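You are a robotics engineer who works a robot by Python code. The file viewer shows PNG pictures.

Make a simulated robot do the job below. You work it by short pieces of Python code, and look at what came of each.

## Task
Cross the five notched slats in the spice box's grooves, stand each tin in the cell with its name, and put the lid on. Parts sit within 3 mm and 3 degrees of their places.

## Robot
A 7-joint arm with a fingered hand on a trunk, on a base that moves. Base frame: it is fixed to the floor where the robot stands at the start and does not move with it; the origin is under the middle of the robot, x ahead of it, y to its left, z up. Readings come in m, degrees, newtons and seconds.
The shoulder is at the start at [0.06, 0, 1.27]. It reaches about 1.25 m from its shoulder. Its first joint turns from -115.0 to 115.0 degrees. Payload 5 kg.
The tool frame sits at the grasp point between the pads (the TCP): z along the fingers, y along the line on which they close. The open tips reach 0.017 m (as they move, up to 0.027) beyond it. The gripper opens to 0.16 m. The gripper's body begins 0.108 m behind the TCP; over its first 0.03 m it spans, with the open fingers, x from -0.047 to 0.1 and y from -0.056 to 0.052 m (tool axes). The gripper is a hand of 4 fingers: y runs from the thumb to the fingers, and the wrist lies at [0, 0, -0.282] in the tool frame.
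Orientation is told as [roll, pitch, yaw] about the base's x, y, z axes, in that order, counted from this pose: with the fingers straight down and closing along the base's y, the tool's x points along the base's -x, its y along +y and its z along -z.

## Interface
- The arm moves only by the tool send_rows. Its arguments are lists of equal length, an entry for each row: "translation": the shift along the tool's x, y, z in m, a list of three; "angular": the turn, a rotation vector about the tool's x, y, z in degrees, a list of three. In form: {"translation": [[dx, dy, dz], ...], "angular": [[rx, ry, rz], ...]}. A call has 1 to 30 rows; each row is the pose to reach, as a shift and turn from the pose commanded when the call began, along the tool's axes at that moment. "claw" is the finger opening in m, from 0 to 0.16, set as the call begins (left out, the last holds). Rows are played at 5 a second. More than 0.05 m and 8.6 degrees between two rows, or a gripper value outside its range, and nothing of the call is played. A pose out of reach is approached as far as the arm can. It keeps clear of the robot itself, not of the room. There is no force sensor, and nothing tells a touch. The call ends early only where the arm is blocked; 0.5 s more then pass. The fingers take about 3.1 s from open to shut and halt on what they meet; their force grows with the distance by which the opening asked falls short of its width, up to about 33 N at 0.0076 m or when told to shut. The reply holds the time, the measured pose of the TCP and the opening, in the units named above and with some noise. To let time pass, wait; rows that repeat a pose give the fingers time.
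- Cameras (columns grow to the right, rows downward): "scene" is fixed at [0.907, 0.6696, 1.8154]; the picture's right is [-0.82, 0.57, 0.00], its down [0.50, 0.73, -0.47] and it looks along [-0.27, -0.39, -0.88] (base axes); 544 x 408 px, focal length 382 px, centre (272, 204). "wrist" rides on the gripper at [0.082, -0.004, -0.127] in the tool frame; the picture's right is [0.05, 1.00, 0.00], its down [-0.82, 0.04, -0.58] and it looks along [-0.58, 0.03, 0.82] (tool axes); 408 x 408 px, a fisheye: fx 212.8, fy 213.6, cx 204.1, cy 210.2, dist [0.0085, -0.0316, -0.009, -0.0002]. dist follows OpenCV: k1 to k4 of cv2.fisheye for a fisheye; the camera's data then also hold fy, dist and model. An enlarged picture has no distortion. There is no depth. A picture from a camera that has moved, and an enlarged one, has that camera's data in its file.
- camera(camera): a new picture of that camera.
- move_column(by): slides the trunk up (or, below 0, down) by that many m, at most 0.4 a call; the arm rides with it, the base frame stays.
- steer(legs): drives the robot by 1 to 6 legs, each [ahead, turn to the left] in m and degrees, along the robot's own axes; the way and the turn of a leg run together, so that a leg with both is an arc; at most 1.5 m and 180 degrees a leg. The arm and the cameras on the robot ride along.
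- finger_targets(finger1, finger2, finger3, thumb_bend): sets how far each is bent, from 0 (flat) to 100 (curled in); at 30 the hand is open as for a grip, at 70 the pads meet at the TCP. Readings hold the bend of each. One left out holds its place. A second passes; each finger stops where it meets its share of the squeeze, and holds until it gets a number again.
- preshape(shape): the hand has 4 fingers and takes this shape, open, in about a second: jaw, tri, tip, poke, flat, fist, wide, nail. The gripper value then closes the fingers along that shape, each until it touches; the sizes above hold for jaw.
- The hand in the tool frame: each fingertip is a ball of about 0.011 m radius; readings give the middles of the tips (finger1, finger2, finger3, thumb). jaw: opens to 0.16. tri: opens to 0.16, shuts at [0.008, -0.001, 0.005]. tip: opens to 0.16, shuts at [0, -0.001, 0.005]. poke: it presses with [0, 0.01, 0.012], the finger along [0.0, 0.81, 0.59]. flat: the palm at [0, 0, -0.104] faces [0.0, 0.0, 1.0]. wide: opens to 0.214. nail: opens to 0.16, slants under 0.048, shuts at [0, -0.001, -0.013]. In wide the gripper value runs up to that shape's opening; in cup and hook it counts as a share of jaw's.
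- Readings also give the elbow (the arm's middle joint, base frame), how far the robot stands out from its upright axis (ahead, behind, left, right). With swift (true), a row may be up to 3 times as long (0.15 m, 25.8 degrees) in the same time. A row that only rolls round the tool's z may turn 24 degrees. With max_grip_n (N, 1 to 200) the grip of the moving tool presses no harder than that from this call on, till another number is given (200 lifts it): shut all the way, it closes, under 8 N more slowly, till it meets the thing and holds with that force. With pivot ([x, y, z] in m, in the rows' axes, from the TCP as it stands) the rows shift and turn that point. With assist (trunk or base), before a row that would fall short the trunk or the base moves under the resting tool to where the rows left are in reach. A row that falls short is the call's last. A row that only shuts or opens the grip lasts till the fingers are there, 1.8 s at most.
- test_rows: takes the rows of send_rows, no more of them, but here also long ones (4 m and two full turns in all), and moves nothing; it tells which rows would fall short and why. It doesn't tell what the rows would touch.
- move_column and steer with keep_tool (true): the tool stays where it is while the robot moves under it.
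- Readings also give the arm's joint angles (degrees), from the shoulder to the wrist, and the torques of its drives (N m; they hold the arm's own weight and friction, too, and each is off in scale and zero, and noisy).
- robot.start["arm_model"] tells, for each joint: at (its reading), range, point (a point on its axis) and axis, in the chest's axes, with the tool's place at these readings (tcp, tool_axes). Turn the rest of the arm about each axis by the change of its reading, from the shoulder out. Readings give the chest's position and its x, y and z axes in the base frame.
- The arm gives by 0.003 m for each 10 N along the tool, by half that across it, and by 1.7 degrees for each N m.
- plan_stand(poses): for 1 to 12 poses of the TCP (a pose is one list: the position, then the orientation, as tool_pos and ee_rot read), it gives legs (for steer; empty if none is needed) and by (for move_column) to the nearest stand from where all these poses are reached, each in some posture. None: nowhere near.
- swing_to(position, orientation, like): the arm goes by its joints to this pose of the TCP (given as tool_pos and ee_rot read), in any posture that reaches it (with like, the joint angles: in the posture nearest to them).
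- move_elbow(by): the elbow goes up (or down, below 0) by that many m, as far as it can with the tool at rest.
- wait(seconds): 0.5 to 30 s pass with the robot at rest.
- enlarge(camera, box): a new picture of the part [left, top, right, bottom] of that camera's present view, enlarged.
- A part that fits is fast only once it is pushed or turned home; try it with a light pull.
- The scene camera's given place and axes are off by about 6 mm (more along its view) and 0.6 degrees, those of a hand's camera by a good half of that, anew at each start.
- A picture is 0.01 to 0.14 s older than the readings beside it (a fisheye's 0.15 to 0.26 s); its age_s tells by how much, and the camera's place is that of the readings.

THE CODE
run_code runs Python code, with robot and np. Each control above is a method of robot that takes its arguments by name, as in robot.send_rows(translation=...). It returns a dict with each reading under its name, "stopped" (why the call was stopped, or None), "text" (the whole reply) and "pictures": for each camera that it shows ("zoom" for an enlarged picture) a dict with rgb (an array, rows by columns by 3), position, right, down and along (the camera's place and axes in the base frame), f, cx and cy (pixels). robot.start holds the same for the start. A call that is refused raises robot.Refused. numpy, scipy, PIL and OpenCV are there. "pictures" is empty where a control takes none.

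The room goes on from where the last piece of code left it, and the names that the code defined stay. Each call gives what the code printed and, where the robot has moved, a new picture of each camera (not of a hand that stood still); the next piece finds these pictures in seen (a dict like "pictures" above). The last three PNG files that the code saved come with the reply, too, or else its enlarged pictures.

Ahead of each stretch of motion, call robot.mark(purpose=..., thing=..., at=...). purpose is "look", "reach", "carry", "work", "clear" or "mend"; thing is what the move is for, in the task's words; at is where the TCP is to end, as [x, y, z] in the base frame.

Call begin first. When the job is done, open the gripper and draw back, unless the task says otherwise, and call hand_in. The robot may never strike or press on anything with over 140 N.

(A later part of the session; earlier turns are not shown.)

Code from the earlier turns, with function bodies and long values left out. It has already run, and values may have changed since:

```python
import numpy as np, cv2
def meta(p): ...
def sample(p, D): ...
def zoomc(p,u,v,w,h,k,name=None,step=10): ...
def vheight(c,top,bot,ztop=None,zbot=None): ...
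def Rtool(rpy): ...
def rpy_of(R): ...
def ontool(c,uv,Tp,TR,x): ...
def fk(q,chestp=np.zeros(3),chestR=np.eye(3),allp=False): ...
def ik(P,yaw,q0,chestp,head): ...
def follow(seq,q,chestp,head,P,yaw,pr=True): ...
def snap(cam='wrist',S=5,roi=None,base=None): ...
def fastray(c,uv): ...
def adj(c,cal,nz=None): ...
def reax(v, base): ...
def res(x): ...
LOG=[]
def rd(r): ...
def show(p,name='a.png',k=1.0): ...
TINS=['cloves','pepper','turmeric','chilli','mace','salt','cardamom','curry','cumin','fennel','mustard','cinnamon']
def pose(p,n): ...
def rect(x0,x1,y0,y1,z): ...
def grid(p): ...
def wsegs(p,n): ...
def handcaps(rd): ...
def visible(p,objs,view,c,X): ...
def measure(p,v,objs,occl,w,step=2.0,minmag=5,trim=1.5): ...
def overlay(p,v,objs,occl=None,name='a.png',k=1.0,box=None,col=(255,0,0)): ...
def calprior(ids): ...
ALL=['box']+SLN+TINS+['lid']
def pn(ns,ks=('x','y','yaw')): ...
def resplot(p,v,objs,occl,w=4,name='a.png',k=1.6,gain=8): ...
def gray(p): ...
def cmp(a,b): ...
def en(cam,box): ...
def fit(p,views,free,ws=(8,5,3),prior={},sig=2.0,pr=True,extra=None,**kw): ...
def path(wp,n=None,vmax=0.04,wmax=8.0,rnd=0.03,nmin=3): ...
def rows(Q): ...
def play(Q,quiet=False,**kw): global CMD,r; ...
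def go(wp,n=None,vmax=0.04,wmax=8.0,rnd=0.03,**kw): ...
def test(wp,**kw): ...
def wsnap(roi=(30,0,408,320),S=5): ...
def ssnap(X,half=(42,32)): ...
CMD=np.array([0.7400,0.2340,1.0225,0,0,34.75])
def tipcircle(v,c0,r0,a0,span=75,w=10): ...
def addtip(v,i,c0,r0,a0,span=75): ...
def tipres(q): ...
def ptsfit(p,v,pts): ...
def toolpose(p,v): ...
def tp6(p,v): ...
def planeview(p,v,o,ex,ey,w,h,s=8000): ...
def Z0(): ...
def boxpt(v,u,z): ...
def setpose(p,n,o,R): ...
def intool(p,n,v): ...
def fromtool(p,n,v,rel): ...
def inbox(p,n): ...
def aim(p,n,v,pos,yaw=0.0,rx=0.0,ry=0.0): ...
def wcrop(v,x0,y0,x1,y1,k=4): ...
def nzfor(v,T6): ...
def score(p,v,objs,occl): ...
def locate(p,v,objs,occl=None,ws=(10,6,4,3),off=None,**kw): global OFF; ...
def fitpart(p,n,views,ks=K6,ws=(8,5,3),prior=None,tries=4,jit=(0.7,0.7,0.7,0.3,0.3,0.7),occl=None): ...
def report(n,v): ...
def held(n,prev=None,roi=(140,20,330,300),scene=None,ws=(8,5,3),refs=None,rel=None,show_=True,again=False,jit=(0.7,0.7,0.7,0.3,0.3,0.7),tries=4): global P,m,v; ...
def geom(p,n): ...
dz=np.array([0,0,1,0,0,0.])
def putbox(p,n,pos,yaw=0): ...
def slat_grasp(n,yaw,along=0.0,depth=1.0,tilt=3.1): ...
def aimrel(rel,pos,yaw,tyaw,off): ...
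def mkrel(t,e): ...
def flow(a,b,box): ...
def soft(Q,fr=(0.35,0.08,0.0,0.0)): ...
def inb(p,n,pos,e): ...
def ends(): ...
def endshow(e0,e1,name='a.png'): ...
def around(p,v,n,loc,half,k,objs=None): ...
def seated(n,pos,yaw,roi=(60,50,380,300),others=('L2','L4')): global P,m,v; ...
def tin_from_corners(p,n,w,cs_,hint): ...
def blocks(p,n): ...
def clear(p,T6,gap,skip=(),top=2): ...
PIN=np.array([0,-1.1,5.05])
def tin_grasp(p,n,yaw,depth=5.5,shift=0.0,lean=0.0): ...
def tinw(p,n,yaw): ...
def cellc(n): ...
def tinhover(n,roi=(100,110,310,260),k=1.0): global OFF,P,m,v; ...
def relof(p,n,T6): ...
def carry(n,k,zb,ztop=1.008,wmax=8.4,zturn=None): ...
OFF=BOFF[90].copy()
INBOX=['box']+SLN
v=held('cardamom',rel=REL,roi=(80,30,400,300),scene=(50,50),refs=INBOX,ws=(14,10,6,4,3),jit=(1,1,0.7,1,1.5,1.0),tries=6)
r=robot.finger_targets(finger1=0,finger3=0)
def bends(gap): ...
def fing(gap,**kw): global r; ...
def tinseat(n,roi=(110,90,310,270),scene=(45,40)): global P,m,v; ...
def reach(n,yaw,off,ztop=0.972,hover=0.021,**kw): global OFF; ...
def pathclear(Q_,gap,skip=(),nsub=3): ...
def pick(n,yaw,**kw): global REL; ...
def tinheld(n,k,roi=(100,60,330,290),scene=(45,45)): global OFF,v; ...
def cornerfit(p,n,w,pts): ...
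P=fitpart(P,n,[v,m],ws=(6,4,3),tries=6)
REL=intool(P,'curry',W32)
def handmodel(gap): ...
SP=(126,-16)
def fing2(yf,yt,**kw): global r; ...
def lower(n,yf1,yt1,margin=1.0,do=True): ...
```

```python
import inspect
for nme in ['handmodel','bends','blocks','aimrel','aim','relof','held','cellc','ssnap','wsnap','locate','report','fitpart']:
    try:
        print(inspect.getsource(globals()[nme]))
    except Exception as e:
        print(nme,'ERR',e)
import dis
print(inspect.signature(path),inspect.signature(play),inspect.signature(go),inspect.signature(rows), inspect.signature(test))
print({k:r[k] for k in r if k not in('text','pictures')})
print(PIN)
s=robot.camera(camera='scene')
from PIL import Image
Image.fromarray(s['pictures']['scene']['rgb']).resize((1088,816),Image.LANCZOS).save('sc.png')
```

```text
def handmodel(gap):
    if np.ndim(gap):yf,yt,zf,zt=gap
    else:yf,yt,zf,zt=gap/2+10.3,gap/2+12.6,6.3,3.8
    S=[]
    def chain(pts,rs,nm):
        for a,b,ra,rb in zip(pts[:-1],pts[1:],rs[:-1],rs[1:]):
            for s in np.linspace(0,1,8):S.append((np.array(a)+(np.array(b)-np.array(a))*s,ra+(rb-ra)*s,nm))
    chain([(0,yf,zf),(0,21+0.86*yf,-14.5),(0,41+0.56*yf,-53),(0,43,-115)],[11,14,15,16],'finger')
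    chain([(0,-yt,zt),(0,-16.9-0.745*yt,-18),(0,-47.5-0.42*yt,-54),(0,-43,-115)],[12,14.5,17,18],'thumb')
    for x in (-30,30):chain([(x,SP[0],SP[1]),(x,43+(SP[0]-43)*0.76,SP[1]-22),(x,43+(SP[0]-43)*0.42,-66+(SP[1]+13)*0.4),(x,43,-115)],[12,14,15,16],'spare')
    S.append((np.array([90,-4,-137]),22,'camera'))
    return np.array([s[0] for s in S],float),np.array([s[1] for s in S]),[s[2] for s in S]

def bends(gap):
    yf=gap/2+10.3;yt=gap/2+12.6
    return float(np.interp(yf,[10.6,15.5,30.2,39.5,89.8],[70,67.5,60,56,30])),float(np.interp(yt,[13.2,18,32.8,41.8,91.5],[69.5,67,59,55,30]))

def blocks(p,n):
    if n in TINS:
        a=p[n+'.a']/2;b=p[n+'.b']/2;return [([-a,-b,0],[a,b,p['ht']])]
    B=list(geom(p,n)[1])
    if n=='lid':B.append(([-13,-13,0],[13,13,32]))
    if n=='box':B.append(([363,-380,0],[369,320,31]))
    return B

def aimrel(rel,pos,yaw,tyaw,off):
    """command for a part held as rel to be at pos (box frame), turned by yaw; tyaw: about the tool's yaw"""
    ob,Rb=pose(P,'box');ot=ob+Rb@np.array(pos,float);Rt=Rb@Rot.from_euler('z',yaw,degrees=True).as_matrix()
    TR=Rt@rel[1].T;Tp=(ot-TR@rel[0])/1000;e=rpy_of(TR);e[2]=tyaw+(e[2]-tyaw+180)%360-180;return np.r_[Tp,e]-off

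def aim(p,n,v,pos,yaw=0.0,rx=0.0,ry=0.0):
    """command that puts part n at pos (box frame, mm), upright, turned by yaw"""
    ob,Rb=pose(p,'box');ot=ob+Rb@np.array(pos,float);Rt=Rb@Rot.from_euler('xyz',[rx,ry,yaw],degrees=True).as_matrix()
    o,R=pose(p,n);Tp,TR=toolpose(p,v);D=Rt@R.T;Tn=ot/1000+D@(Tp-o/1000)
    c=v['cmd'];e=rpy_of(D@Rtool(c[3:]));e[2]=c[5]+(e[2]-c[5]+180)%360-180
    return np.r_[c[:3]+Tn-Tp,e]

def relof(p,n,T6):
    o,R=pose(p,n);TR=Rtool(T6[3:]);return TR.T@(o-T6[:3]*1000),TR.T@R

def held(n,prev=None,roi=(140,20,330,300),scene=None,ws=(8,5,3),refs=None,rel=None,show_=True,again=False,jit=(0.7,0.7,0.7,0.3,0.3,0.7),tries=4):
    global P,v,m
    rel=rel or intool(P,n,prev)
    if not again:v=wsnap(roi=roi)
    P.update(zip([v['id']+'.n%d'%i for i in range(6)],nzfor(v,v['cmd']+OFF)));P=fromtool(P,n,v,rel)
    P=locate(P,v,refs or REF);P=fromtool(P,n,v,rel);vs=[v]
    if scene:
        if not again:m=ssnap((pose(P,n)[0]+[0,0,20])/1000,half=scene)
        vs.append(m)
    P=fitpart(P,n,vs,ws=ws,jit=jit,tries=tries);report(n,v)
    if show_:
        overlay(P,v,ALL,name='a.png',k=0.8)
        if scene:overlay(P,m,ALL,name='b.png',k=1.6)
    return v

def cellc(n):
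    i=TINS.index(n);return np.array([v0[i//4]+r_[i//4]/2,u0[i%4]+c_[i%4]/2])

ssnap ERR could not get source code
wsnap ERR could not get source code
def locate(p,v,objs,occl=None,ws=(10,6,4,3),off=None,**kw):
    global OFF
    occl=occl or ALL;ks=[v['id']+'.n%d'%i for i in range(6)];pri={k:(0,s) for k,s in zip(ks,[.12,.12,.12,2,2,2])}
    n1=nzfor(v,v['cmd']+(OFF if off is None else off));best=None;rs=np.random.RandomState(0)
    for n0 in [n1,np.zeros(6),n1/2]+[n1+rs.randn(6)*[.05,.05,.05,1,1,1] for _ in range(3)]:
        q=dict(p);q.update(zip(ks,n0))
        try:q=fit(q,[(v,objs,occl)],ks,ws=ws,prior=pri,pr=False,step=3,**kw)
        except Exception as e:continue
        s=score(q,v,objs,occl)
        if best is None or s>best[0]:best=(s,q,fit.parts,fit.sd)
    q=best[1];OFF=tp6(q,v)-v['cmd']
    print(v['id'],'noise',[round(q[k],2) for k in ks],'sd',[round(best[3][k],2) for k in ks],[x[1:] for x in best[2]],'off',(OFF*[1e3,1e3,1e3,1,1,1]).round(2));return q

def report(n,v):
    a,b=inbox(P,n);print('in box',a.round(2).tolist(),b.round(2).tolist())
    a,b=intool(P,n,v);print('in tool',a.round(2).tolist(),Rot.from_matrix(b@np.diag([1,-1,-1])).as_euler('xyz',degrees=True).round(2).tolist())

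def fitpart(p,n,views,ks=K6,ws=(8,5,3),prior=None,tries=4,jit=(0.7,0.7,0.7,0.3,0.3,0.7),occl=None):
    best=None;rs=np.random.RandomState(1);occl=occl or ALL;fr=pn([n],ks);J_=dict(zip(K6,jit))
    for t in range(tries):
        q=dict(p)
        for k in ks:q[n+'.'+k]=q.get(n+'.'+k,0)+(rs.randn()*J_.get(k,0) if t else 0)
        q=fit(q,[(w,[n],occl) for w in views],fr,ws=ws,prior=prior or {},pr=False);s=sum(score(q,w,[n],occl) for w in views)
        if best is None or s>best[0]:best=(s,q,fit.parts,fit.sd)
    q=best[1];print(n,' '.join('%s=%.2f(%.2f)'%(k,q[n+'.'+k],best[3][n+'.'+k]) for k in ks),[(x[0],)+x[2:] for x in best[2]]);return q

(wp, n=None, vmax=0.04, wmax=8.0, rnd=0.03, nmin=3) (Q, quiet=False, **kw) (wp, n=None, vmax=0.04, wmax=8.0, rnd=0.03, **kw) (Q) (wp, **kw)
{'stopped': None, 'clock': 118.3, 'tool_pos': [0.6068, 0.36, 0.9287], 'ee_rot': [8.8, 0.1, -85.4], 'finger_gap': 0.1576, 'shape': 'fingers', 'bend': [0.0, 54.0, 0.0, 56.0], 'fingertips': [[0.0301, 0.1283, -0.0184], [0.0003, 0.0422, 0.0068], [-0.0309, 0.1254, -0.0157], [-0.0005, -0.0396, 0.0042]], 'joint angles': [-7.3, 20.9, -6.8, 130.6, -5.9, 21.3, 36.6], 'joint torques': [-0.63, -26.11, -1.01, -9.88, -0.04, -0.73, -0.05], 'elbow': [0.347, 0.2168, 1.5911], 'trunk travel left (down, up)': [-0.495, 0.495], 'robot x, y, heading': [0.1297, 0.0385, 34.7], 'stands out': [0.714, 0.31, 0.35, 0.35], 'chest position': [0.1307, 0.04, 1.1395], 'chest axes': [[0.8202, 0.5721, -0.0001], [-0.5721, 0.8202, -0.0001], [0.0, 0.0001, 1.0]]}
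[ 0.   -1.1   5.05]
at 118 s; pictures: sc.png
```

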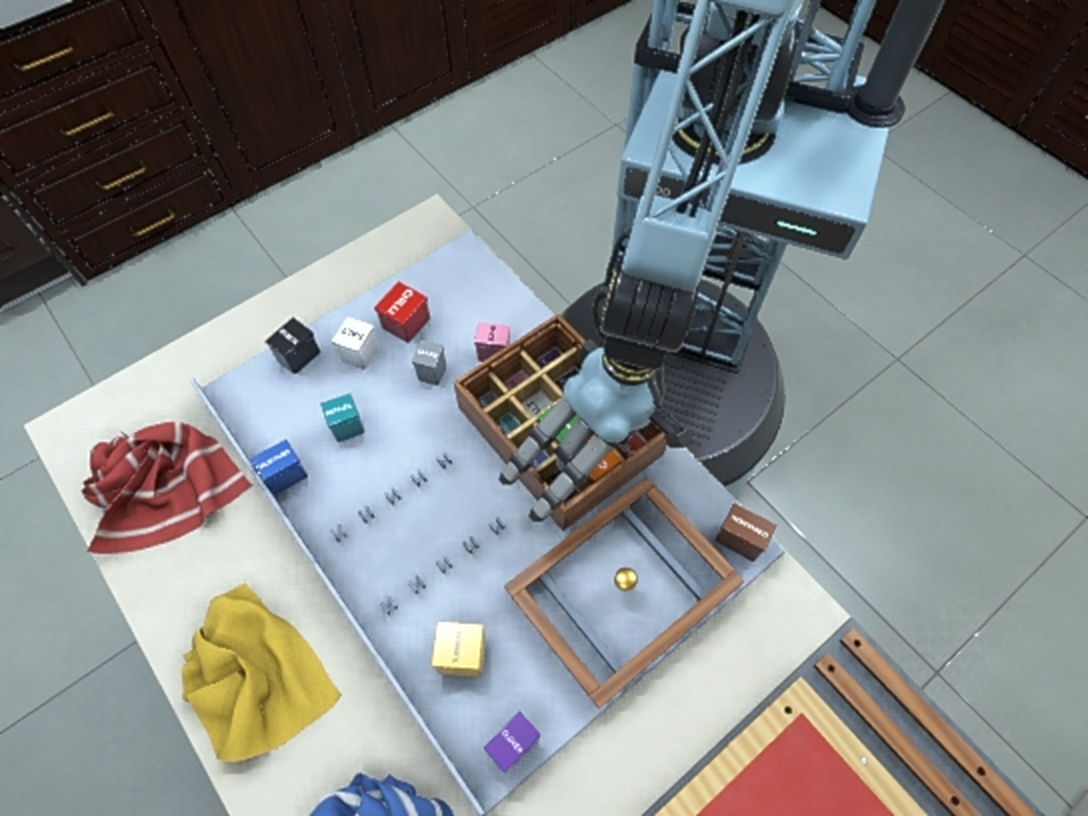

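```python
print(TINS, SP)
for n in TINS: print(n,cellc(n).round(1),round(P[n+'.a'],1),round(P[n+'.b'],1),[round(P[n+'.'+k],1) for k in ('x','y','yaw')])
print(INBOX)
import itertools
def tryg(n,yaw,yfs,yts,leans=(0,),shifts=(0,),depth=5.5):
    for yf,yt,le,sh in itertools.product(yfs,yts,leans,shifts):
        G=tin_grasp(P,n,yaw,lean=le,shift=sh,depth=depth)
        print(n,'yf',yf,'yt',yt,'lean',le,'shift',sh,clear(P,G,(yf,yt,6.8,4.2),skip=[n],top=2), 'self',clear(P,G,(yf,yt,6.8,4.2),skip=[x for x in ALL if x!=n],top=1))
tryg('salt',-56.5,[39],[39.6],leans=(0,-10,10),shifts=(0,-3,3))
tryg('salt',123.5,[39],[39.6])
tryg('salt',33.5,[37],[38]);tryg('salt',33.5-180,[37],[38])
```

```text
['cloves', 'pepper', 'turmeric', 'chilli', 'mace', 'salt', 'cardamom', 'curry', 'cumin', 'fennel', 'mustard', 'cinnamon'] (126, -16)
cloves [-51.9 -89.7] 54.6 34.7 [888.7, 584.5, -170.1]
pepper [-51.9 -41.9] 54.6 42.6 [860.7, -36.6, 16.7]
turmeric [-51.9  13.9] 54.6 50.6 [884.8, 463.9, -38.3]
chilli [-51.9  77.8] 54.6 58.6 [700.3, 0.4, 112.6]
mace [  7.9 -89.7] 46.6 34.7 [620.1, 122.2, 138.0]
salt [  7.9 -41.9] 46.6 42.6 [784.1, 10.3, 33.5]
cardamom [ 7.9 13.9] 46.6 50.6 [619.5, 295.8, 3.8]
curry [ 7.9 77.8] 46.6 58.6 [615.5, 359.4, 4.9]
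cumin [ 59.8 -89.7] 38.8 34.7 [712.4, 99.5, -141.7]
fennel [ 59.8 -41.9] 38.8 42.6 [855.5, 109.7, -101.0]
mustard [59.8 13.9] 38.8 50.6 [958.4, 128.7, -90.5]
cinnamon [59.8 77.8] 38.8 58.6 [510.9, 545.1, 24.6]
['box', 'S1', 'L2', 'S3', 'L4', 'S5', 'cardamom', 'curry']
salt yf 39 yt 39.6 lean 0 shift 0 [(-1.2, 'chilli', 'thumb'), (8.4, 'fennel', 'spare')] self [(3.2, 'salt', 'thumb')]
salt yf 39 yt 39.6 lean 0 shift -3 [(0.5, 'chilli', 'thumb'), (8.4, 'fennel', 'spare')] self [(3.2, 'salt', 'thumb')]
salt yf 39 yt 39.6 lean 0 shift 3 [(-2.3, 'chilli', 'thumb'), (8.4, 'fennel', 'spare')] self [(3.2, 'salt', 'thumb')]
salt yf 39 yt 39.6 lean -10 shift 0 [(-2.1, 'chilli', 'thumb'), (2.8, 'fennel', 'spare')] self [(3.2, 'salt', 'thumb')]
salt yf 39 yt 39.6 lean -10 shift -3 [(-0.8, 'chilli', 'thumb'), (2.8, 'fennel', 'spare')] self [(3.2, 'salt', 'thumb')]
salt yf 39 yt 39.6 lean -10 shift 3 [(-2.7, 'chilli', 'thumb'), (2.8, 'fennel', 'spare')] self [(3.2, 'salt', 'thumb')]
salt yf 39 yt 39.6 lean 10 shift 0 [(-0.4, 'chilli', 'thumb'), (13.2, 'fennel', 'spare')] self [(3.2, 'salt', 'thumb')]
salt yf 39 yt 39.6 lean 10 shift -3 [(1.5, 'chilli', 'thumb'), (13.3, 'fennel', 'spare')] self [(3.2, 'salt', 'thumb')]
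salt yf 39 yt 39.6 lean 10 shift 3 [(-1.9, 'chilli', 'thumb'), (13.2, 'fennel', 'spare')] self [(3.2, 'salt', 'thumb')]
salt yf 39 yt 39.6 lean 0 shift 0 [(-3.7, 'chilli', 'finger'), (44.7, 'pepper', 'thumb')] self [(3.2, 'salt', 'thumb')]
salt yf 37 yt 38 lean 0 shift 0 [(8.7, 'cumin', 'spare'), (8.9, 'pepper', 'thumb')] self [(3.6, 'salt', 'thumb')]
salt yf 37 yt 38 lean 0 shift 0 [(7.6, 'pepper', 'finger'), (31.0, 'chilli', 'thumb')] self [(3.6, 'salt', 'thumb')]
at 118 s; pictures: none, as the robot has not moved
```

```python
left=['salt','mace','pepper','fennel','turmeric','mustard','chilli','cumin','cloves','cinnamon']
def wrap(a,c=-60): return (a-c+180)%360-180+c
for n in left:
    for k in (0,90,-90,180):
        yaw=wrap(P[n+'.yaw']+k);w=tinw(P,n,yaw);G=tin_grasp(P,n,yaw)
        print(n,k,round(yaw),'place',round(wrap(4.12+k)),'w',round(w,1),clear(P,G,(w/2+15.5,w/2+17,6.8,4.2),skip=[n],top=3))
print(robot.start['arm_model'])
```

```text
salt 0 34 place 4 w 42.6 [(8.7, 'cumin', 'spare'), (8.7, 'pepper', 'thumb'), (30.6, 'chilli', 'finger')]
salt 90 -236 place 94 w 46.6 [(-3.6, 'chilli', 'finger'), (44.9, 'pepper', 'thumb'), (45.9, 'fennel', 'thumb')]
salt -90 -56 place -86 w 46.6 [(-1.7, 'chilli', 'thumb'), (8.4, 'fennel', 'spare'), (46.2, 'pepper', 'finger')]
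salt 180 -146 place -176 w 42.6 [(7.6, 'pepper', 'finger'), (30.9, 'chilli', 'thumb'), (37.9, 'cumin', 'thumb')]
mace 0 -222 place 4 w 34.7 [(-5.3, 'box', 'thumb'), (12.4, 'L2', 'thumb'), (32.8, 'L4', 'thumb')]
mace 90 -132 place 94 w 46.6 [(-9.0, 'box', 'thumb'), (8.1, 'L4', 'thumb'), (8.4, 'chilli', 'spare')]
mace -90 48 place -86 w 46.6 [(-12.8, 'box', 'finger'), (8.4, 'L4', 'finger'), (19.8, 'S5', 'spare')]
mace 180 -42 place -176 w 34.7 [(-7.6, 'box', 'finger'), (10.2, 'L2', 'finger'), (18.8, 'S5', 'spare')]
pepper 0 17 place 4 w 42.6 [(8.7, 'fennel', 'spare'), (20.1, 'salt', 'finger'), (52.9, 'cumin', 'spare')]
pepper 90 107 place 94 w 54.6 [(20.5, 'chilli', 'spare'), (32.1, 'salt', 'finger'), (83.5, 'box', 'thumb')]
pepper -90 -73 place -86 w 54.6 [(33.1, 'box', 'spare'), (33.5, 'salt', 'thumb'), (69.1, 'chilli', 'thumb')]
pepper 180 -163 place -176 w 42.6 [(20.6, 'salt', 'thumb'), (65.5, 'fennel', 'thumb'), (98.3, 'chilli', 'thumb')]
fennel 0 -101 place 4 w 42.6 [(8.7, 'mustard', 'spare'), (33.3, 'box', 'spare'), (58.9, 'cumin', 'thumb')]
fennel 90 -11 place 94 w 38.8 [(46.7, 'salt', 'thumb'), (56.8, 'mustard', 'finger'), (63.6, 'pepper', 'thumb')]
fennel -90 -191 place -86 w 38.8 [(9.0, 'pepper', 'spare'), (9.4, 'salt', 'spare'), (55.8, 'chilli', 'spare')]
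fennel 180 79 place -176 w 42.6 [(8.7, 'cumin', 'spare'), (15.2, 'box', 'spare'), (22.9, 'mustard', 'thumb')]
turmeric 0 -38 place 4 w 50.6 [(18.0, 'cloves', 'spare'), (35.0, 'box', 'spare'), (51.0, 'lid', 'thumb')]
turmeric 90 52 place 94 w 54.6 [(36.8, 'lid', 'spare'), (37.7, 'box', 'thumb'), (47.0, 'cloves', 'spare')]
turmeric -90 -128 place -86 w 54.6 [(32.6, 'box', 'spare'), (47.2, 'lid', 'thumb'), (57.9, 'cloves', 'thumb')]
turmeric 180 -218 place -176 w 50.6 [(41.6, 'box', 'thumb'), (50.9, 'lid', 'finger'), (55.0, 'cloves', 'thumb')]
mustard 0 -91 place 4 w 50.6 [(9.0, 'box', 'finger'), (19.8, 'fennel', 'thumb'), (126.3, 'salt', 'thumb')]
mustard 90 -1 place 94 w 38.8 [(20.9, 'box', 'finger'), (70.2, 'fennel', 'thumb'), (100.7, 'pepper', 'thumb')]
mustard -90 -181 place -86 w 38.8 [(19.7, 'box', 'thumb'), (40.3, 'pepper', 'spare'), (71.6, 'fennel', 'finger')]
mustard 180 89 place -176 w 50.6 [(7.4, 'box', 'thumb'), (8.1, 'fennel', 'spare'), (62.1, 'salt', 'spare')]
chilli 0 113 place 4 w 58.6 [(-3.2, 'salt', 'thumb'), (53.1, 'cumin', 'thumb'), (77.7, 'pepper', 'thumb')]
chilli 90 -157 place 94 w 54.6 [(26.5, 'cumin', 'thumb'), (49.2, 'salt', 'finger'), (57.6, 'mace', 'thumb')]
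chilli -90 23 place -86 w 54.6 [(7.9, 'mace', 'spare'), (20.2, 'cumin', 'spare'), (26.5, 'box', 'spare')]
chilli 180 -67 place -176 w 58.6 [(-4.4, 'salt', 'finger'), (24.9, 'fennel', 'spare'), (35.6, 'pepper', 'spare')]
cumin 0 -142 place 4 w 34.7 [(10.4, 'salt', 'spare'), (14.6, 'box', 'thumb'), (24.2, 'chilli', 'finger')]
cumin 90 -52 place 94 w 38.8 [(19.0, 'fennel', 'spare'), (35.4, 'chilli', 'thumb'), (40.5, 'mace', 'thumb')]
cumin -90 -232 place -86 w 38.8 [(27.0, 'chilli', 'spare'), (40.3, 'mace', 'finger'), (41.1, 'box', 'thumb')]
cumin 180 38 place -176 w 34.7 [(-0.4, 'box', 'spare'), (15.3, 'S5', 'spare'), (15.7, 'L2', 'spare')]
cloves 0 -170 place 4 w 34.7 [(9.4, 'turmeric', 'spare'), (39.3, 'box', 'spare'), (84.0, 'lid', 'spare')]
cloves 90 -80 place 94 w 54.6 [(17.7, 'box', 'finger'), (48.6, 'lid', 'thumb'), (70.9, 'turmeric', 'thumb')]
cloves -90 100 place -86 w 54.6 [(17.1, 'box', 'thumb'), (35.9, 'lid', 'spare'), (72.4, 'turmeric', 'finger')]
cloves 180 10 place -176 w 34.7 [(32.6, 'turmeric', 'thumb'), (52.8, 'box', 'thumb'), (87.6, 'lid', 'finger')]
cinnamon 0 25 place 4 w 58.6 [(23.3, 'lid', 'thumb'), (78.0, 'box', 'thumb'), (99.6, 'L4', 'thumb')]
cinnamon 90 115 place 94 w 38.8 [(12.2, 'lid', 'thumb'), (105.5, 'box', 'spare'), (133.0, 'curry', 'camera')]
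cinnamon -90 -65 place -86 w 38.8 [(13.4, 'lid', 'finger'), (125.1, 'box', 'thumb'), (158.3, 'curry', 'spare')]
cinnamon 180 -155 place -176 w 58.6 [(11.5, 'box', 'spare'), (24.3, 'lid', 'finger'), (44.9, 'curry', 'spare')]
{'at': [41.72, 22.96, 27.47, 112.81, -14.07, 47.46, -96.53], 'range': [[-112.0, 112.0], [-18.0, 155.0], [-147.0, 147.0], [2.0, 147.0], [-164.0, 164.0], [-115.0, 115.0], [-172.0, 172.0]], 'point': [[0.0599, 0.0, -0.0999], [0.0599, 0.0, 0.0001], [0.1035, -0.0388, 0.138], [0.2448, -0.1382, 0.4448], [0.3798, -0.1641, 0.376], [0.6092, -0.1902, 0.1642], [0.6092, -0.1901, 0.0942]], 'axis': [[0.0001, 0.0, -1.0], [0.6655, 0.7464, 0.0], [0.2911, -0.2596, 0.9208], [0.2735, 0.9449, 0.1799], [0.7322, -0.0832, -0.676], [0.1136, 0.9935, 0.0008], [0.0002, 0.0008, -1.0]], 'slides': [False, False, False, False, False, False, False], 'tcp': [0.6092, -0.19, -0.1176], 'tool_axes': [[-1.0, 0.0, -0.0002], [0.0, 1.0, 0.0008], [0.0002, 0.0008, -1.0]]}
at 118 s; pictures: none, as the robot has not moved
```

```python
def pick(n,yaw,df=1.0,dt=9.5,**kw):
    global REL
    Gt=tin_grasp(P,n,yaw,**kw);G=Gt-OFF*[1,1,0.5,0.5,0.5,1];REL=relof(P,n,Gt);w=tinw(P,n,yaw)
    d=CMD[2]-G[2];play([G+dz*d*f for f in (0.8,0.5,0.22,0.05,0)],quiet=True)
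    fing2(w/2+df,w/2+dt,finger1=0,finger3=0)
n='chilli';yaw=wrap(P[n+'.yaw']-90)
Q_=reach(n,yaw,[0,-0.001,-0.0002,0.1,0.1,0.15])
pathclear(Q_,(42.2,39.6,6.8,4.2))
print(robot.test_rows(**dict(zip(('translation','angular'),rows(Q_))))['text'] if isinstance(rows(Q_),tuple) else type(rows(Q_)))
```

```text
[ 0.7     0.0023  0.9159  1.8451 -0.1    22.4312]
20 rows; least room [(3.1, 'curry', 'finger', 1)] mid [(15.6, 'box', 'thumb', 9)]
every row is in reach
fingertips at the last pose, as now bent (base frame): [[0.624, 0.108, 0.959], [0.684, 0.041, 0.931], [0.68, 0.129, 0.957], [0.716, -0.035, 0.931]]
at 118 s; pictures: scene, wrist
```

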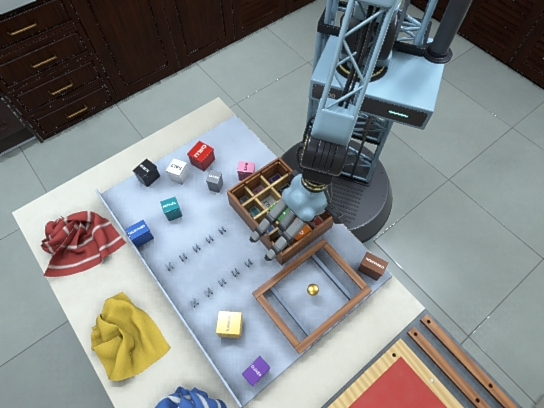

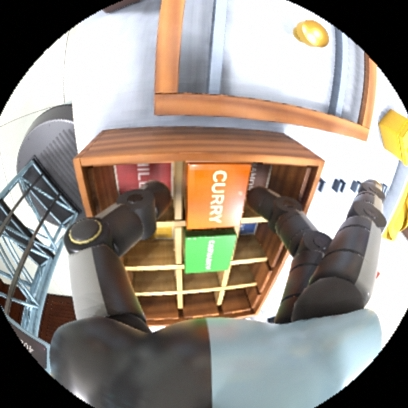

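```python
play(Q_)
tinhover('chilli')
```

```text
rows 20 t 122.5 stopped None cmd [0.7, 0.0023, 0.9369, 1.8451, -0.1, 22.4312] err [1.1, -1.1, -0.5, -0.1, 0.1, -0.0] gap 0.1581
  tips [[0.0301, 0.1283, -0.0184], [0.0001, 0.0419, 0.0058], [-0.0309, 0.1254, -0.0157], [-0.0005, -0.0396, 0.0042]] bend [0.0, 54.0, 0.0, 56.0] 
  q [57.0, 24.5, 15.5, 122.9, -8.5, 34.6, -113.2] tau [-0.79, -28.91, 1.91, -10.0, 0.16, -0.27, 0.0] trunk [-0.495, 0.495]
scene: moved [-0.43 -0.23  0.14] [('M35', 'chilli', 141, 0.44)]
W35 noise [-0.04, 0.01, 0.01, -0.13, 0.63, 2.97] sd [0.09, 0.09, 0.06, 0.09, 0.11, 0.21] [('pepper', 14, 0.06), ('chilli', 106, 0.28), ('salt', 61, 1.11), ('cumin', 14, 0.43)] off [ 0.05 -0.66  0.76  0.01  0.18  0.01]
in box [67.64, -286.16, 0.0] [0.0, 0.0, 108.46]
in tool [0.06, -3.71, 76.92] [-0.08, -1.86, 89.86]
at 122 s; pictures: scene, wrist, a.png
```

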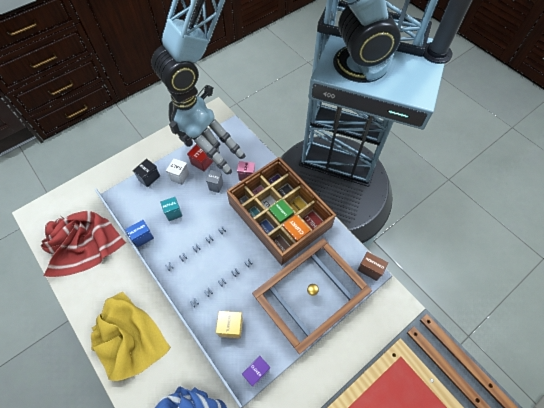

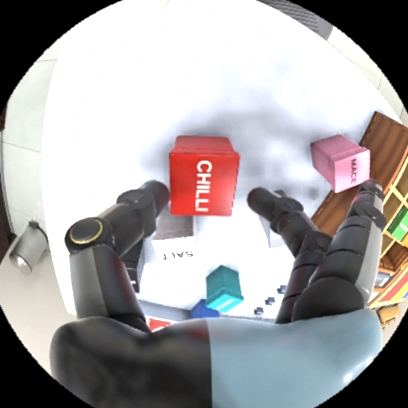

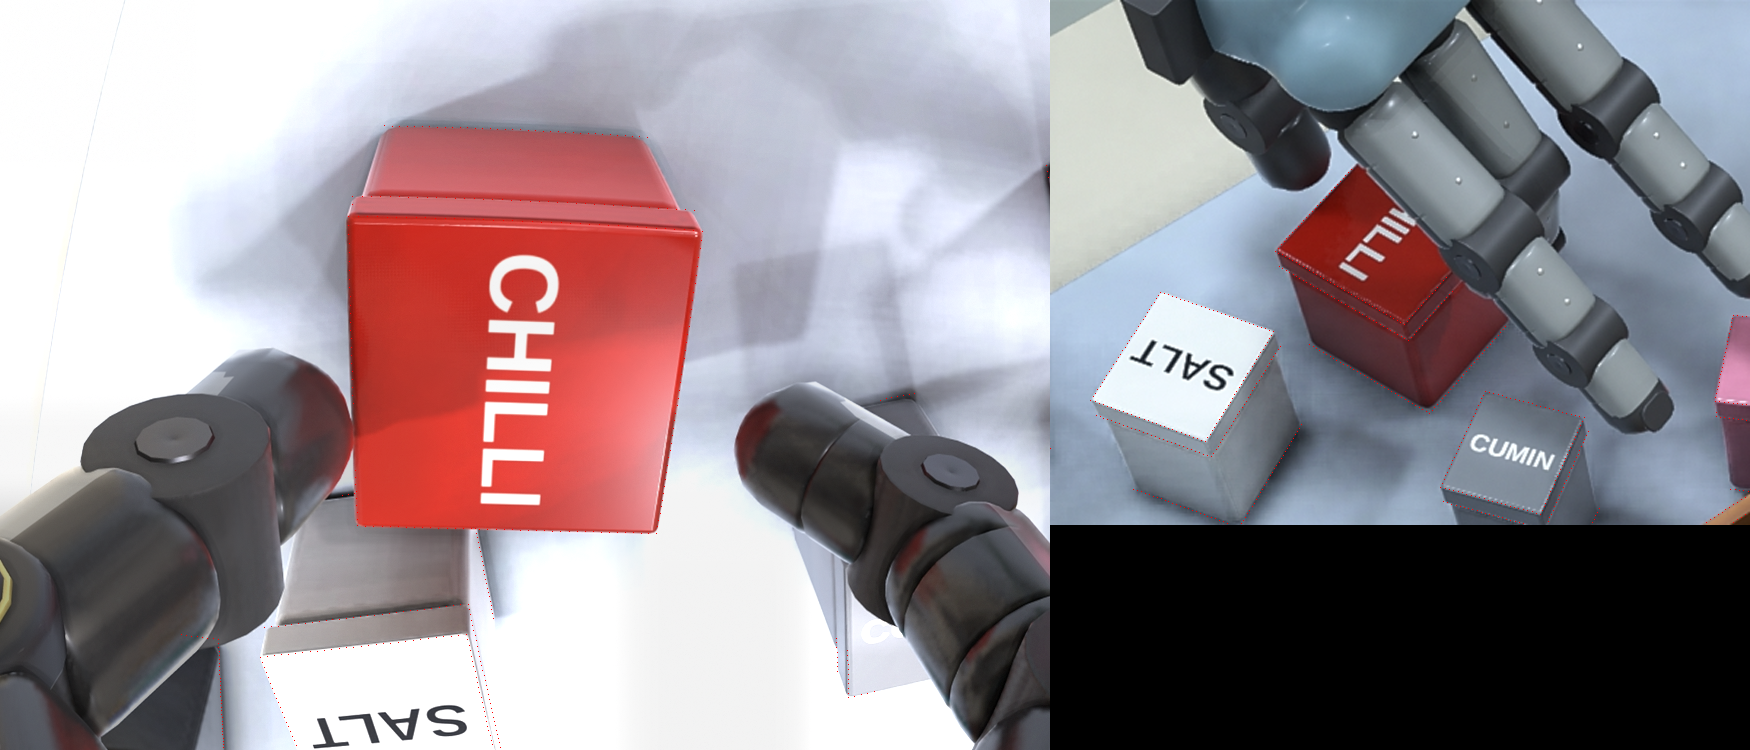

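```python
fing2(42.2,44.3)
pick('chilli',yaw)
```

```text
t 123.3 asked 42.2 44.3 bend [0.0, 54.0, 0.0, 54.0] tips [[0.0301, 0.1283, -0.0184], [0.0001, 0.0419, 0.0058], [-0.0309, 0.1254, -0.0157], [0.0002, -0.0442, 0.0039]] gap now 64.1 None
rows 5 t 124.5 stopped None cmd [0.6999, 0.002, 0.9154, 1.9397, -0.0915, 22.5743] err [0.9, -0.1, -0.9, -0.1, 0.1, 0.2] gap 0.1619
t 125.8 asked 28.3 36.8 bend [0.0, 57.0, 0.0, 57.0] tips [[0.0301, 0.1283, -0.0184], [0.0001, 0.0346, 0.0065], [-0.0309, 0.1254, -0.0157], [-0.0004, -0.0392, 0.0053]] gap now 51.8 None
at 126 s; pictures: scene, wrist
```

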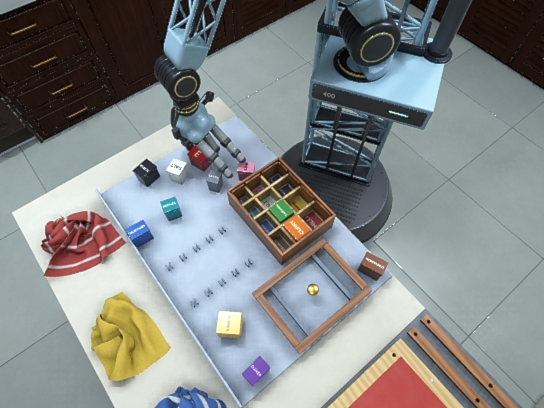

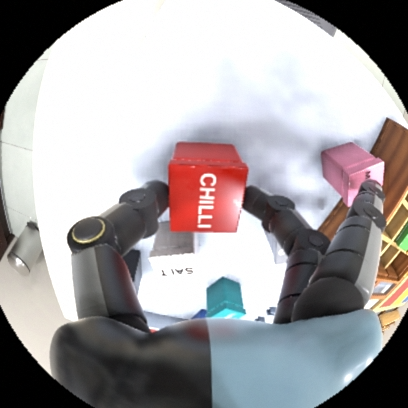

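```python
Q_=carry('chilli',-90,68)
print(len(Q_))
t=robot.test_rows(**dict(zip(('translation','angular'),rows(Q_))))['text'];print(t[:200])
if 'every row' in t:
    play(Q_);tinheld('chilli',-90)
```

```text
[  0.5578   0.3556   0.9839   1.9451  -0.1    -86.0293]
22
every row is in reach
fingertips at the last pose, as now bent (base frame): [[0.683, 0.394, 1.006], [0.593, 0.358, 0.978], [0.685, 0.334, 1.004], [0.519, 0.352, 0.977]]
rows 22 t 130.4 stopped None cmd [0.5578, 0.3556, 0.9839, 1.9451, -0.1, -86.0293] err [-1.0, -0.6, -1.7, -0.3, 0.1, 0.3] gap 0.1558
  tips [[0.0301, 0.1283, -0.0184], [-0.0003, 0.0365, 0.007], [-0.0309, 0.1254, -0.0157], [-0.0003, -0.0377, 0.004]] bend [0.0, 57.0, 0.0, 57.0] 
  q [8.9, 13.9, 12.2, 130.9, -6.7, 34.3, 39.0] tau [-0.11, -23.35, 0.82, -10.79, 0.01, -0.51, -0.06] trunk [-0.495, 0.495]
W36 noise [0.07, -0.04, -0.09, -0.73, -0.37, -0.97] sd [0.03, 0.05, 0.03, 0.1, 0.06, 0.13] [('box', 581, 0.41), ('S1', 12, 0.49), ('L2', 83, 0.31), ('S3', 21, 0.25), ('L4', 93, 0.37), ('S5', 103, 0.37), ('cardamom', 17, 0.19), ('curry', 44, 0.72)] off [-1.84 -1.13 -1.11 -0.17  0.16  0.36]
chilli x=554.92(0.33) y=353.96(0.16) z=67.97(0.17) yaw=4.12(0.18) rx=-0.92(0.12) ry=1.65(0.39) [('W36', 138, 0.23), ('M36', 90, 0.5)]
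in box [-51.99, 76.9, 67.97] [-0.92, 1.65, -0.01]
in tool [-0.48, -2.71, 54.11] [-0.98, -3.43, 90.21]
off centre [-0.08 -0.87] planned in tool [ 0.   -2.8  54.98]
at 130 s; pictures: scene, wrist, a.png
```

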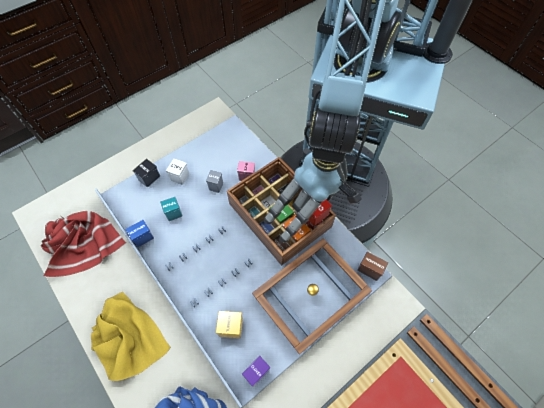

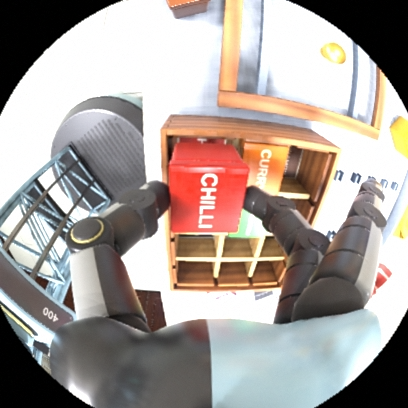

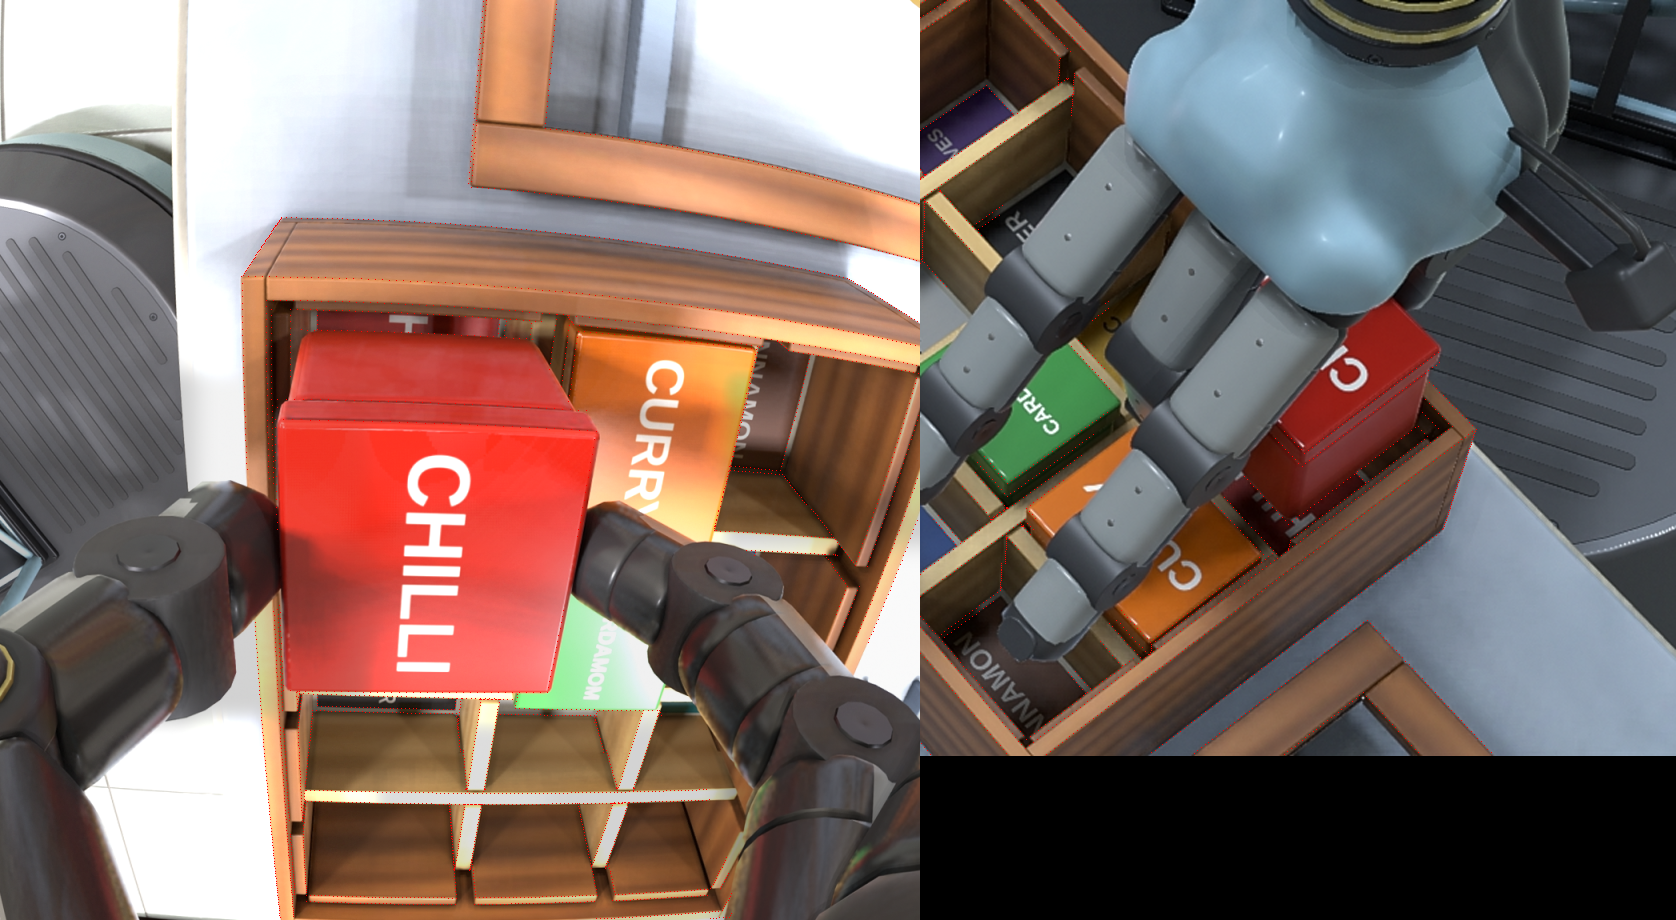

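```python
lower('chilli',41.5,43.5)
tinseat('chilli')
```

```text
release at 38.5 drop 30.5 (1.1, 'box', 'thumb') [  0.5563   0.3555   0.9545   3.5904   0.8196 -86.027 ]
rows 6 t 131.9 stopped None cmd [0.5563, 0.3555, 0.9545, 3.5904, 0.8196, -86.027] err [-0.2, -0.9, -0.1, -0.2, -0.0, 0.3] gap 0.1557
t 133.1 asked 41.5 43.5 bend [0.0, 54.0, 0.0, 54.0] tips [[0.0301, 0.1283, -0.0184], [0.0009, 0.0423, 0.0054], [-0.0309, 0.1254, -0.0157], [0.0002, -0.045, 0.0037]] gap now 65.3 None
W37 noise [-0.08, 0.01, -0.06, 0.96, -0.42, 0.14] sd [0.04, 0.07, 0.03, 0.07, 0.06, 0.13] [('box', 338, 0.7), ('S1', 54, 0.5), ('L2', 22, 0.35), ('S3', 13, 0.27), ('L4', 91, 0.57), ('S5', 50, 0.32), ('cardamom', 64, 0.56), ('curry', 64, 0.5)] off [-1.48 -1.24 -0.6   0.11  0.1   0.33]
chilli x=555.26(0.48) y=354.36(0.39) z=7.82(0.33) yaw=6.24(0.21) rx=0.39(0.30) ry=-0.11(0.53) [('W37', 108, 0.38), ('M37', 53, 0.26)]
free fit: off centre [ 0.29 -0.49 -0.18] angles [ 0.39 -0.11  2.12]
chilli x=555.15(0.07) y=354.17(0.07) yaw=6.11(0.17) [('W37', 106, 0.45), ('M37', 52, 0.57)]
standing: off centre [ 0.17 -0.67 -0.  ] angles [0.   0.   1.99]
at 133 s; pictures: scene, wrist, a.png
```

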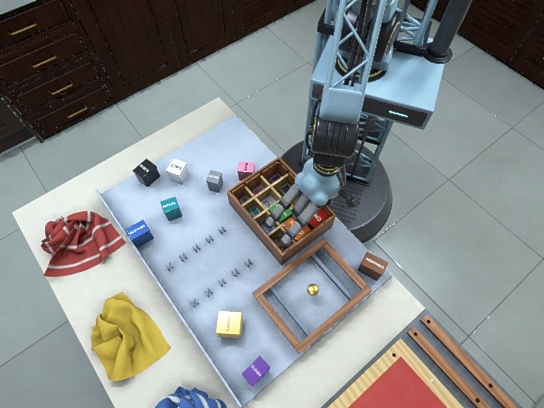

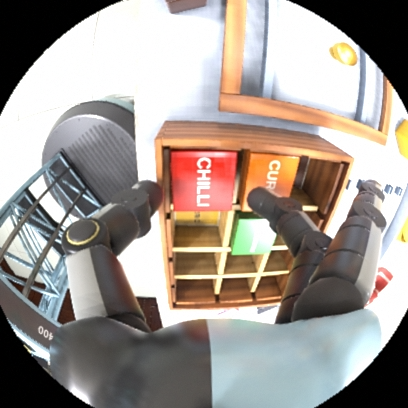

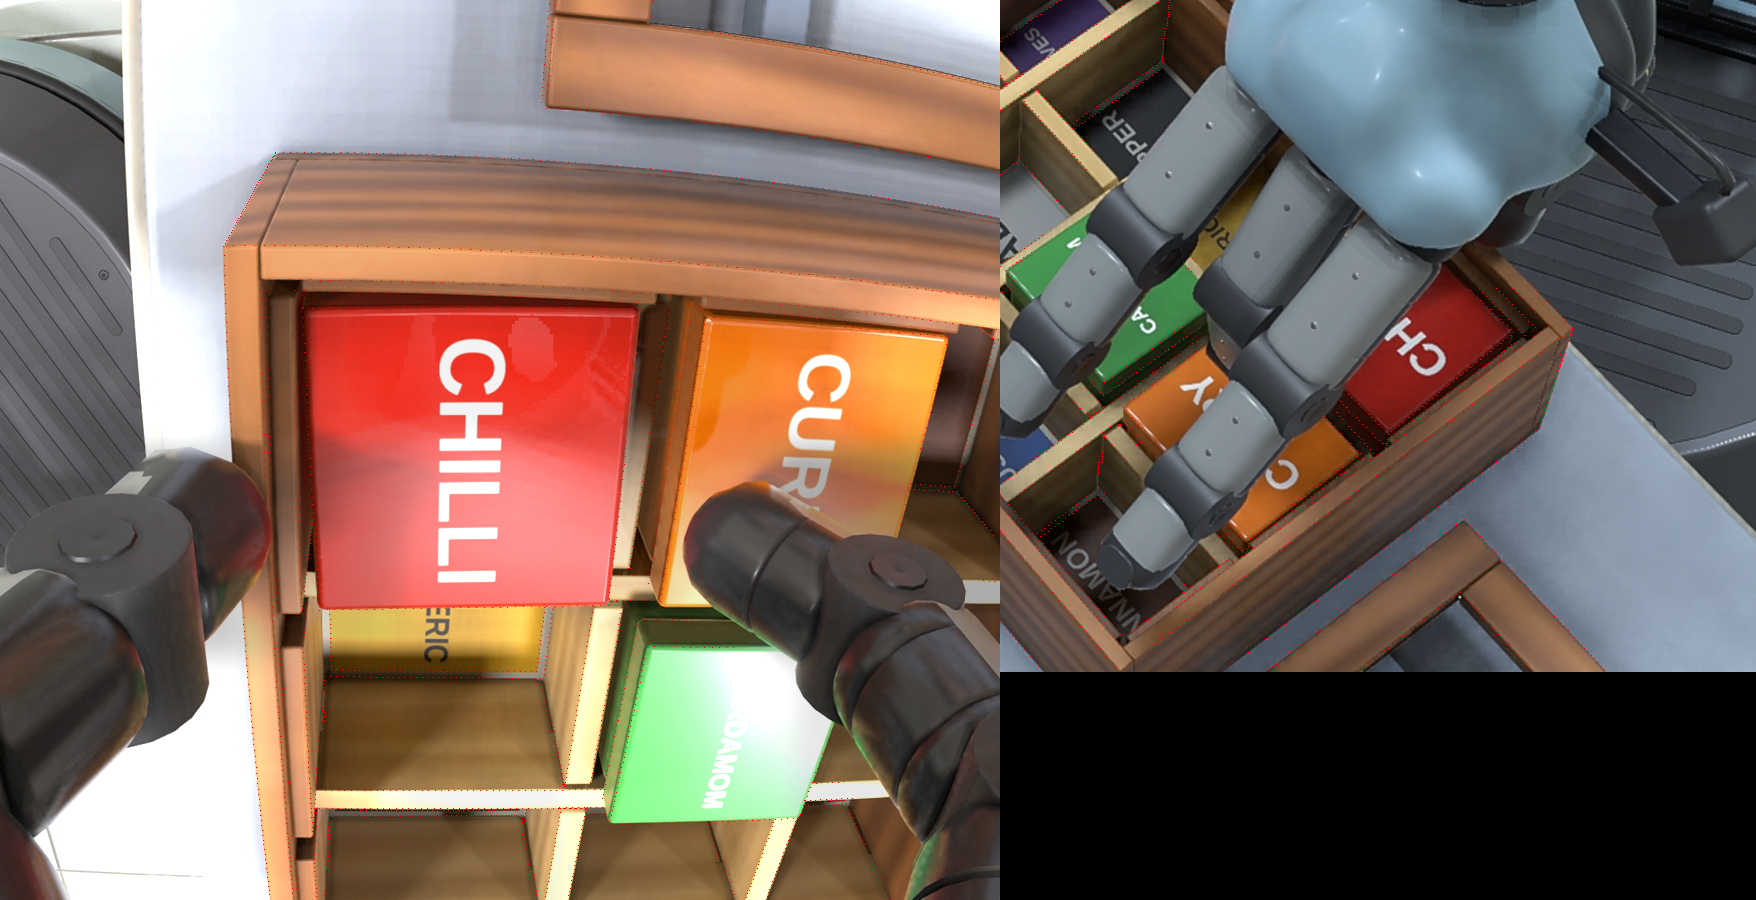

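```python
def tipsnow():
    t=np.array(r['fingertips'])*1000;return (t[1,1],-t[3,1],t[1,2],t[3,2])
def runq(Q_):
    t=robot.test_rows(**dict(zip(('translation','angular'),rows(Q_))))['text']
    if 'every row' not in t: print(t);raise SystemExit
    play(Q_)
n='salt';yaw=wrap(P[n+'.yaw']-90)
print(clear(P,tin_grasp(P,n,yaw),tipsnow(),skip=[n]))
Q_=reach(n,yaw,[0,-0.0005,-0.0002,0.1,0.1,0.15])
pathclear(Q_,tipsnow())
runq(Q_);tinhover(n)
```

```text
[(8.4, 'fennel', 'spare'), (47.2, 'pepper', 'finger')]
[  0.7849   0.0113   0.9159   2.0829  -0.1    -56.6028]
17 rows; least room [(4.5, 'box', 'thumb', 1)] mid [(17.4, 'box', 'thumb', 8)]
rows 17 t 136.7 stopped None cmd [0.7849, 0.0113, 0.9369, 2.0829, -0.1, -56.6028] err [-0.4, -1.5, -0.4, 0.1, 0.0, -0.1] gap 0.1626
  tips [[0.0301, 0.1283, -0.0184], [0.0009, 0.0423, 0.0054], [-0.0309, 0.1254, -0.0157], [0.0002, -0.045, 0.0037]] bend [0.0, 54.0, 0.0, 54.0] 
  q [51.1, 29.8, 11.8, 112.7, -7.6, 36.6, -33.3] tau [-0.79, -32.83, 2.01, -11.39, 0.04, -0.54, -0.01] trunk [-0.495, 0.495]
scene: moved [-0.29 -0.08 -0.2 ] [('M38', 'salt', 123, 0.33)]
W38 noise [0.09, -0.06, -0.09, -1.68, -0.3, 1.08] sd [0.09, 0.1, 0.07, 0.12, 0.13, 0.25] [('pepper', 84, 0.67), ('salt', 86, 0.8), ('fennel', 26, 0.62)] off [-0.37  0.52 -0.03  0.27  0.09 -0.11]
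in box [151.91, -282.39, 0.0] [0.0, 0.0, 29.43]
in tool [-1.05, -4.29, 76.11] [0.02, -2.36, 89.74]
at 137 s; pictures: scene, wrist, a.png
```

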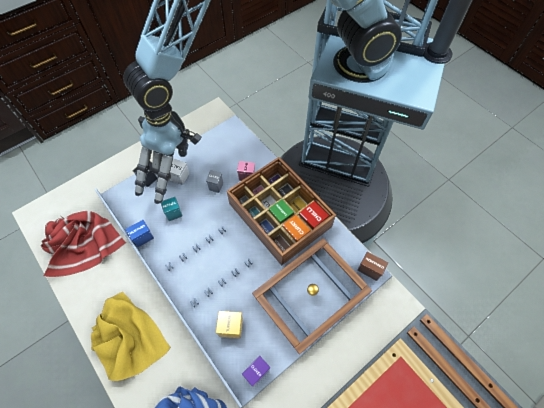

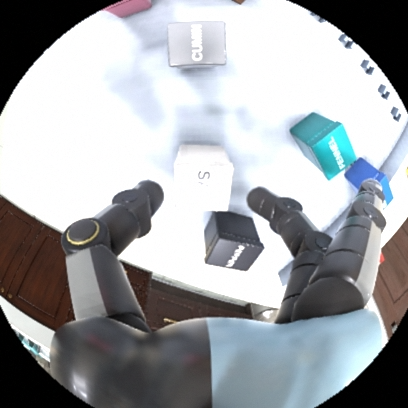

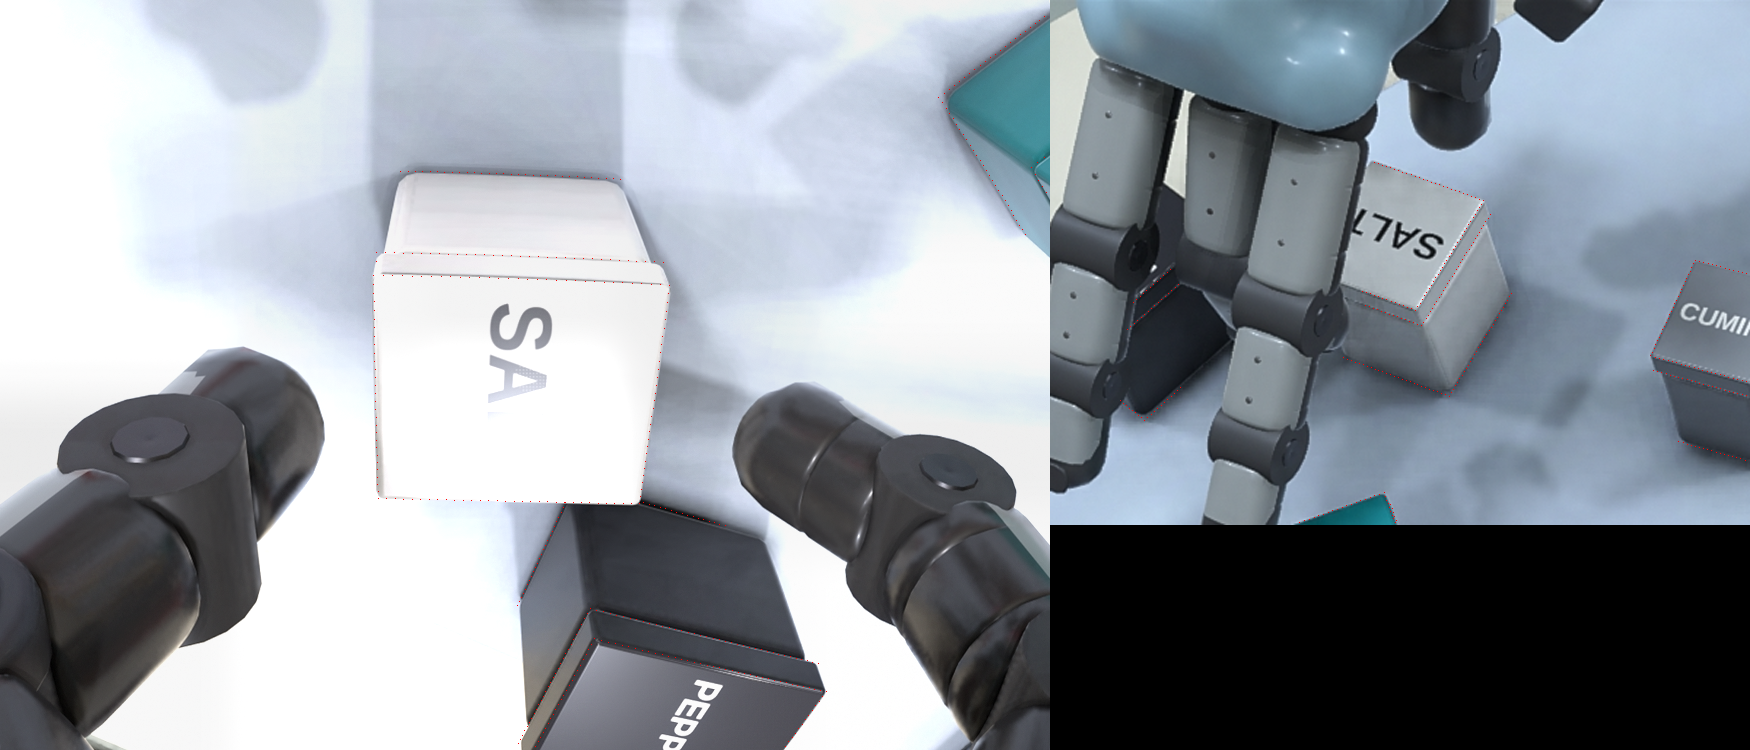

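```python
pick('salt',yaw)
```

```text
rows 5 t 138.2 stopped None cmd [0.7852, 0.0102, 0.9157, 2.0462, -0.0466, -56.3427] err [-0.5, -0.4, -0.9, 0.2, -0.1, 0.2] gap 0.1626
t 139.3 asked 24.3 32.8 bend [0.0, 59.0, 0.0, 59.0] tips [[0.0301, 0.1283, -0.0184], [-0.001, 0.0325, 0.0076], [-0.0309, 0.1254, -0.0157], [0.0, -0.0344, 0.0031]] gap now 44.9 None
at 139 s; pictures: scene, wrist
```

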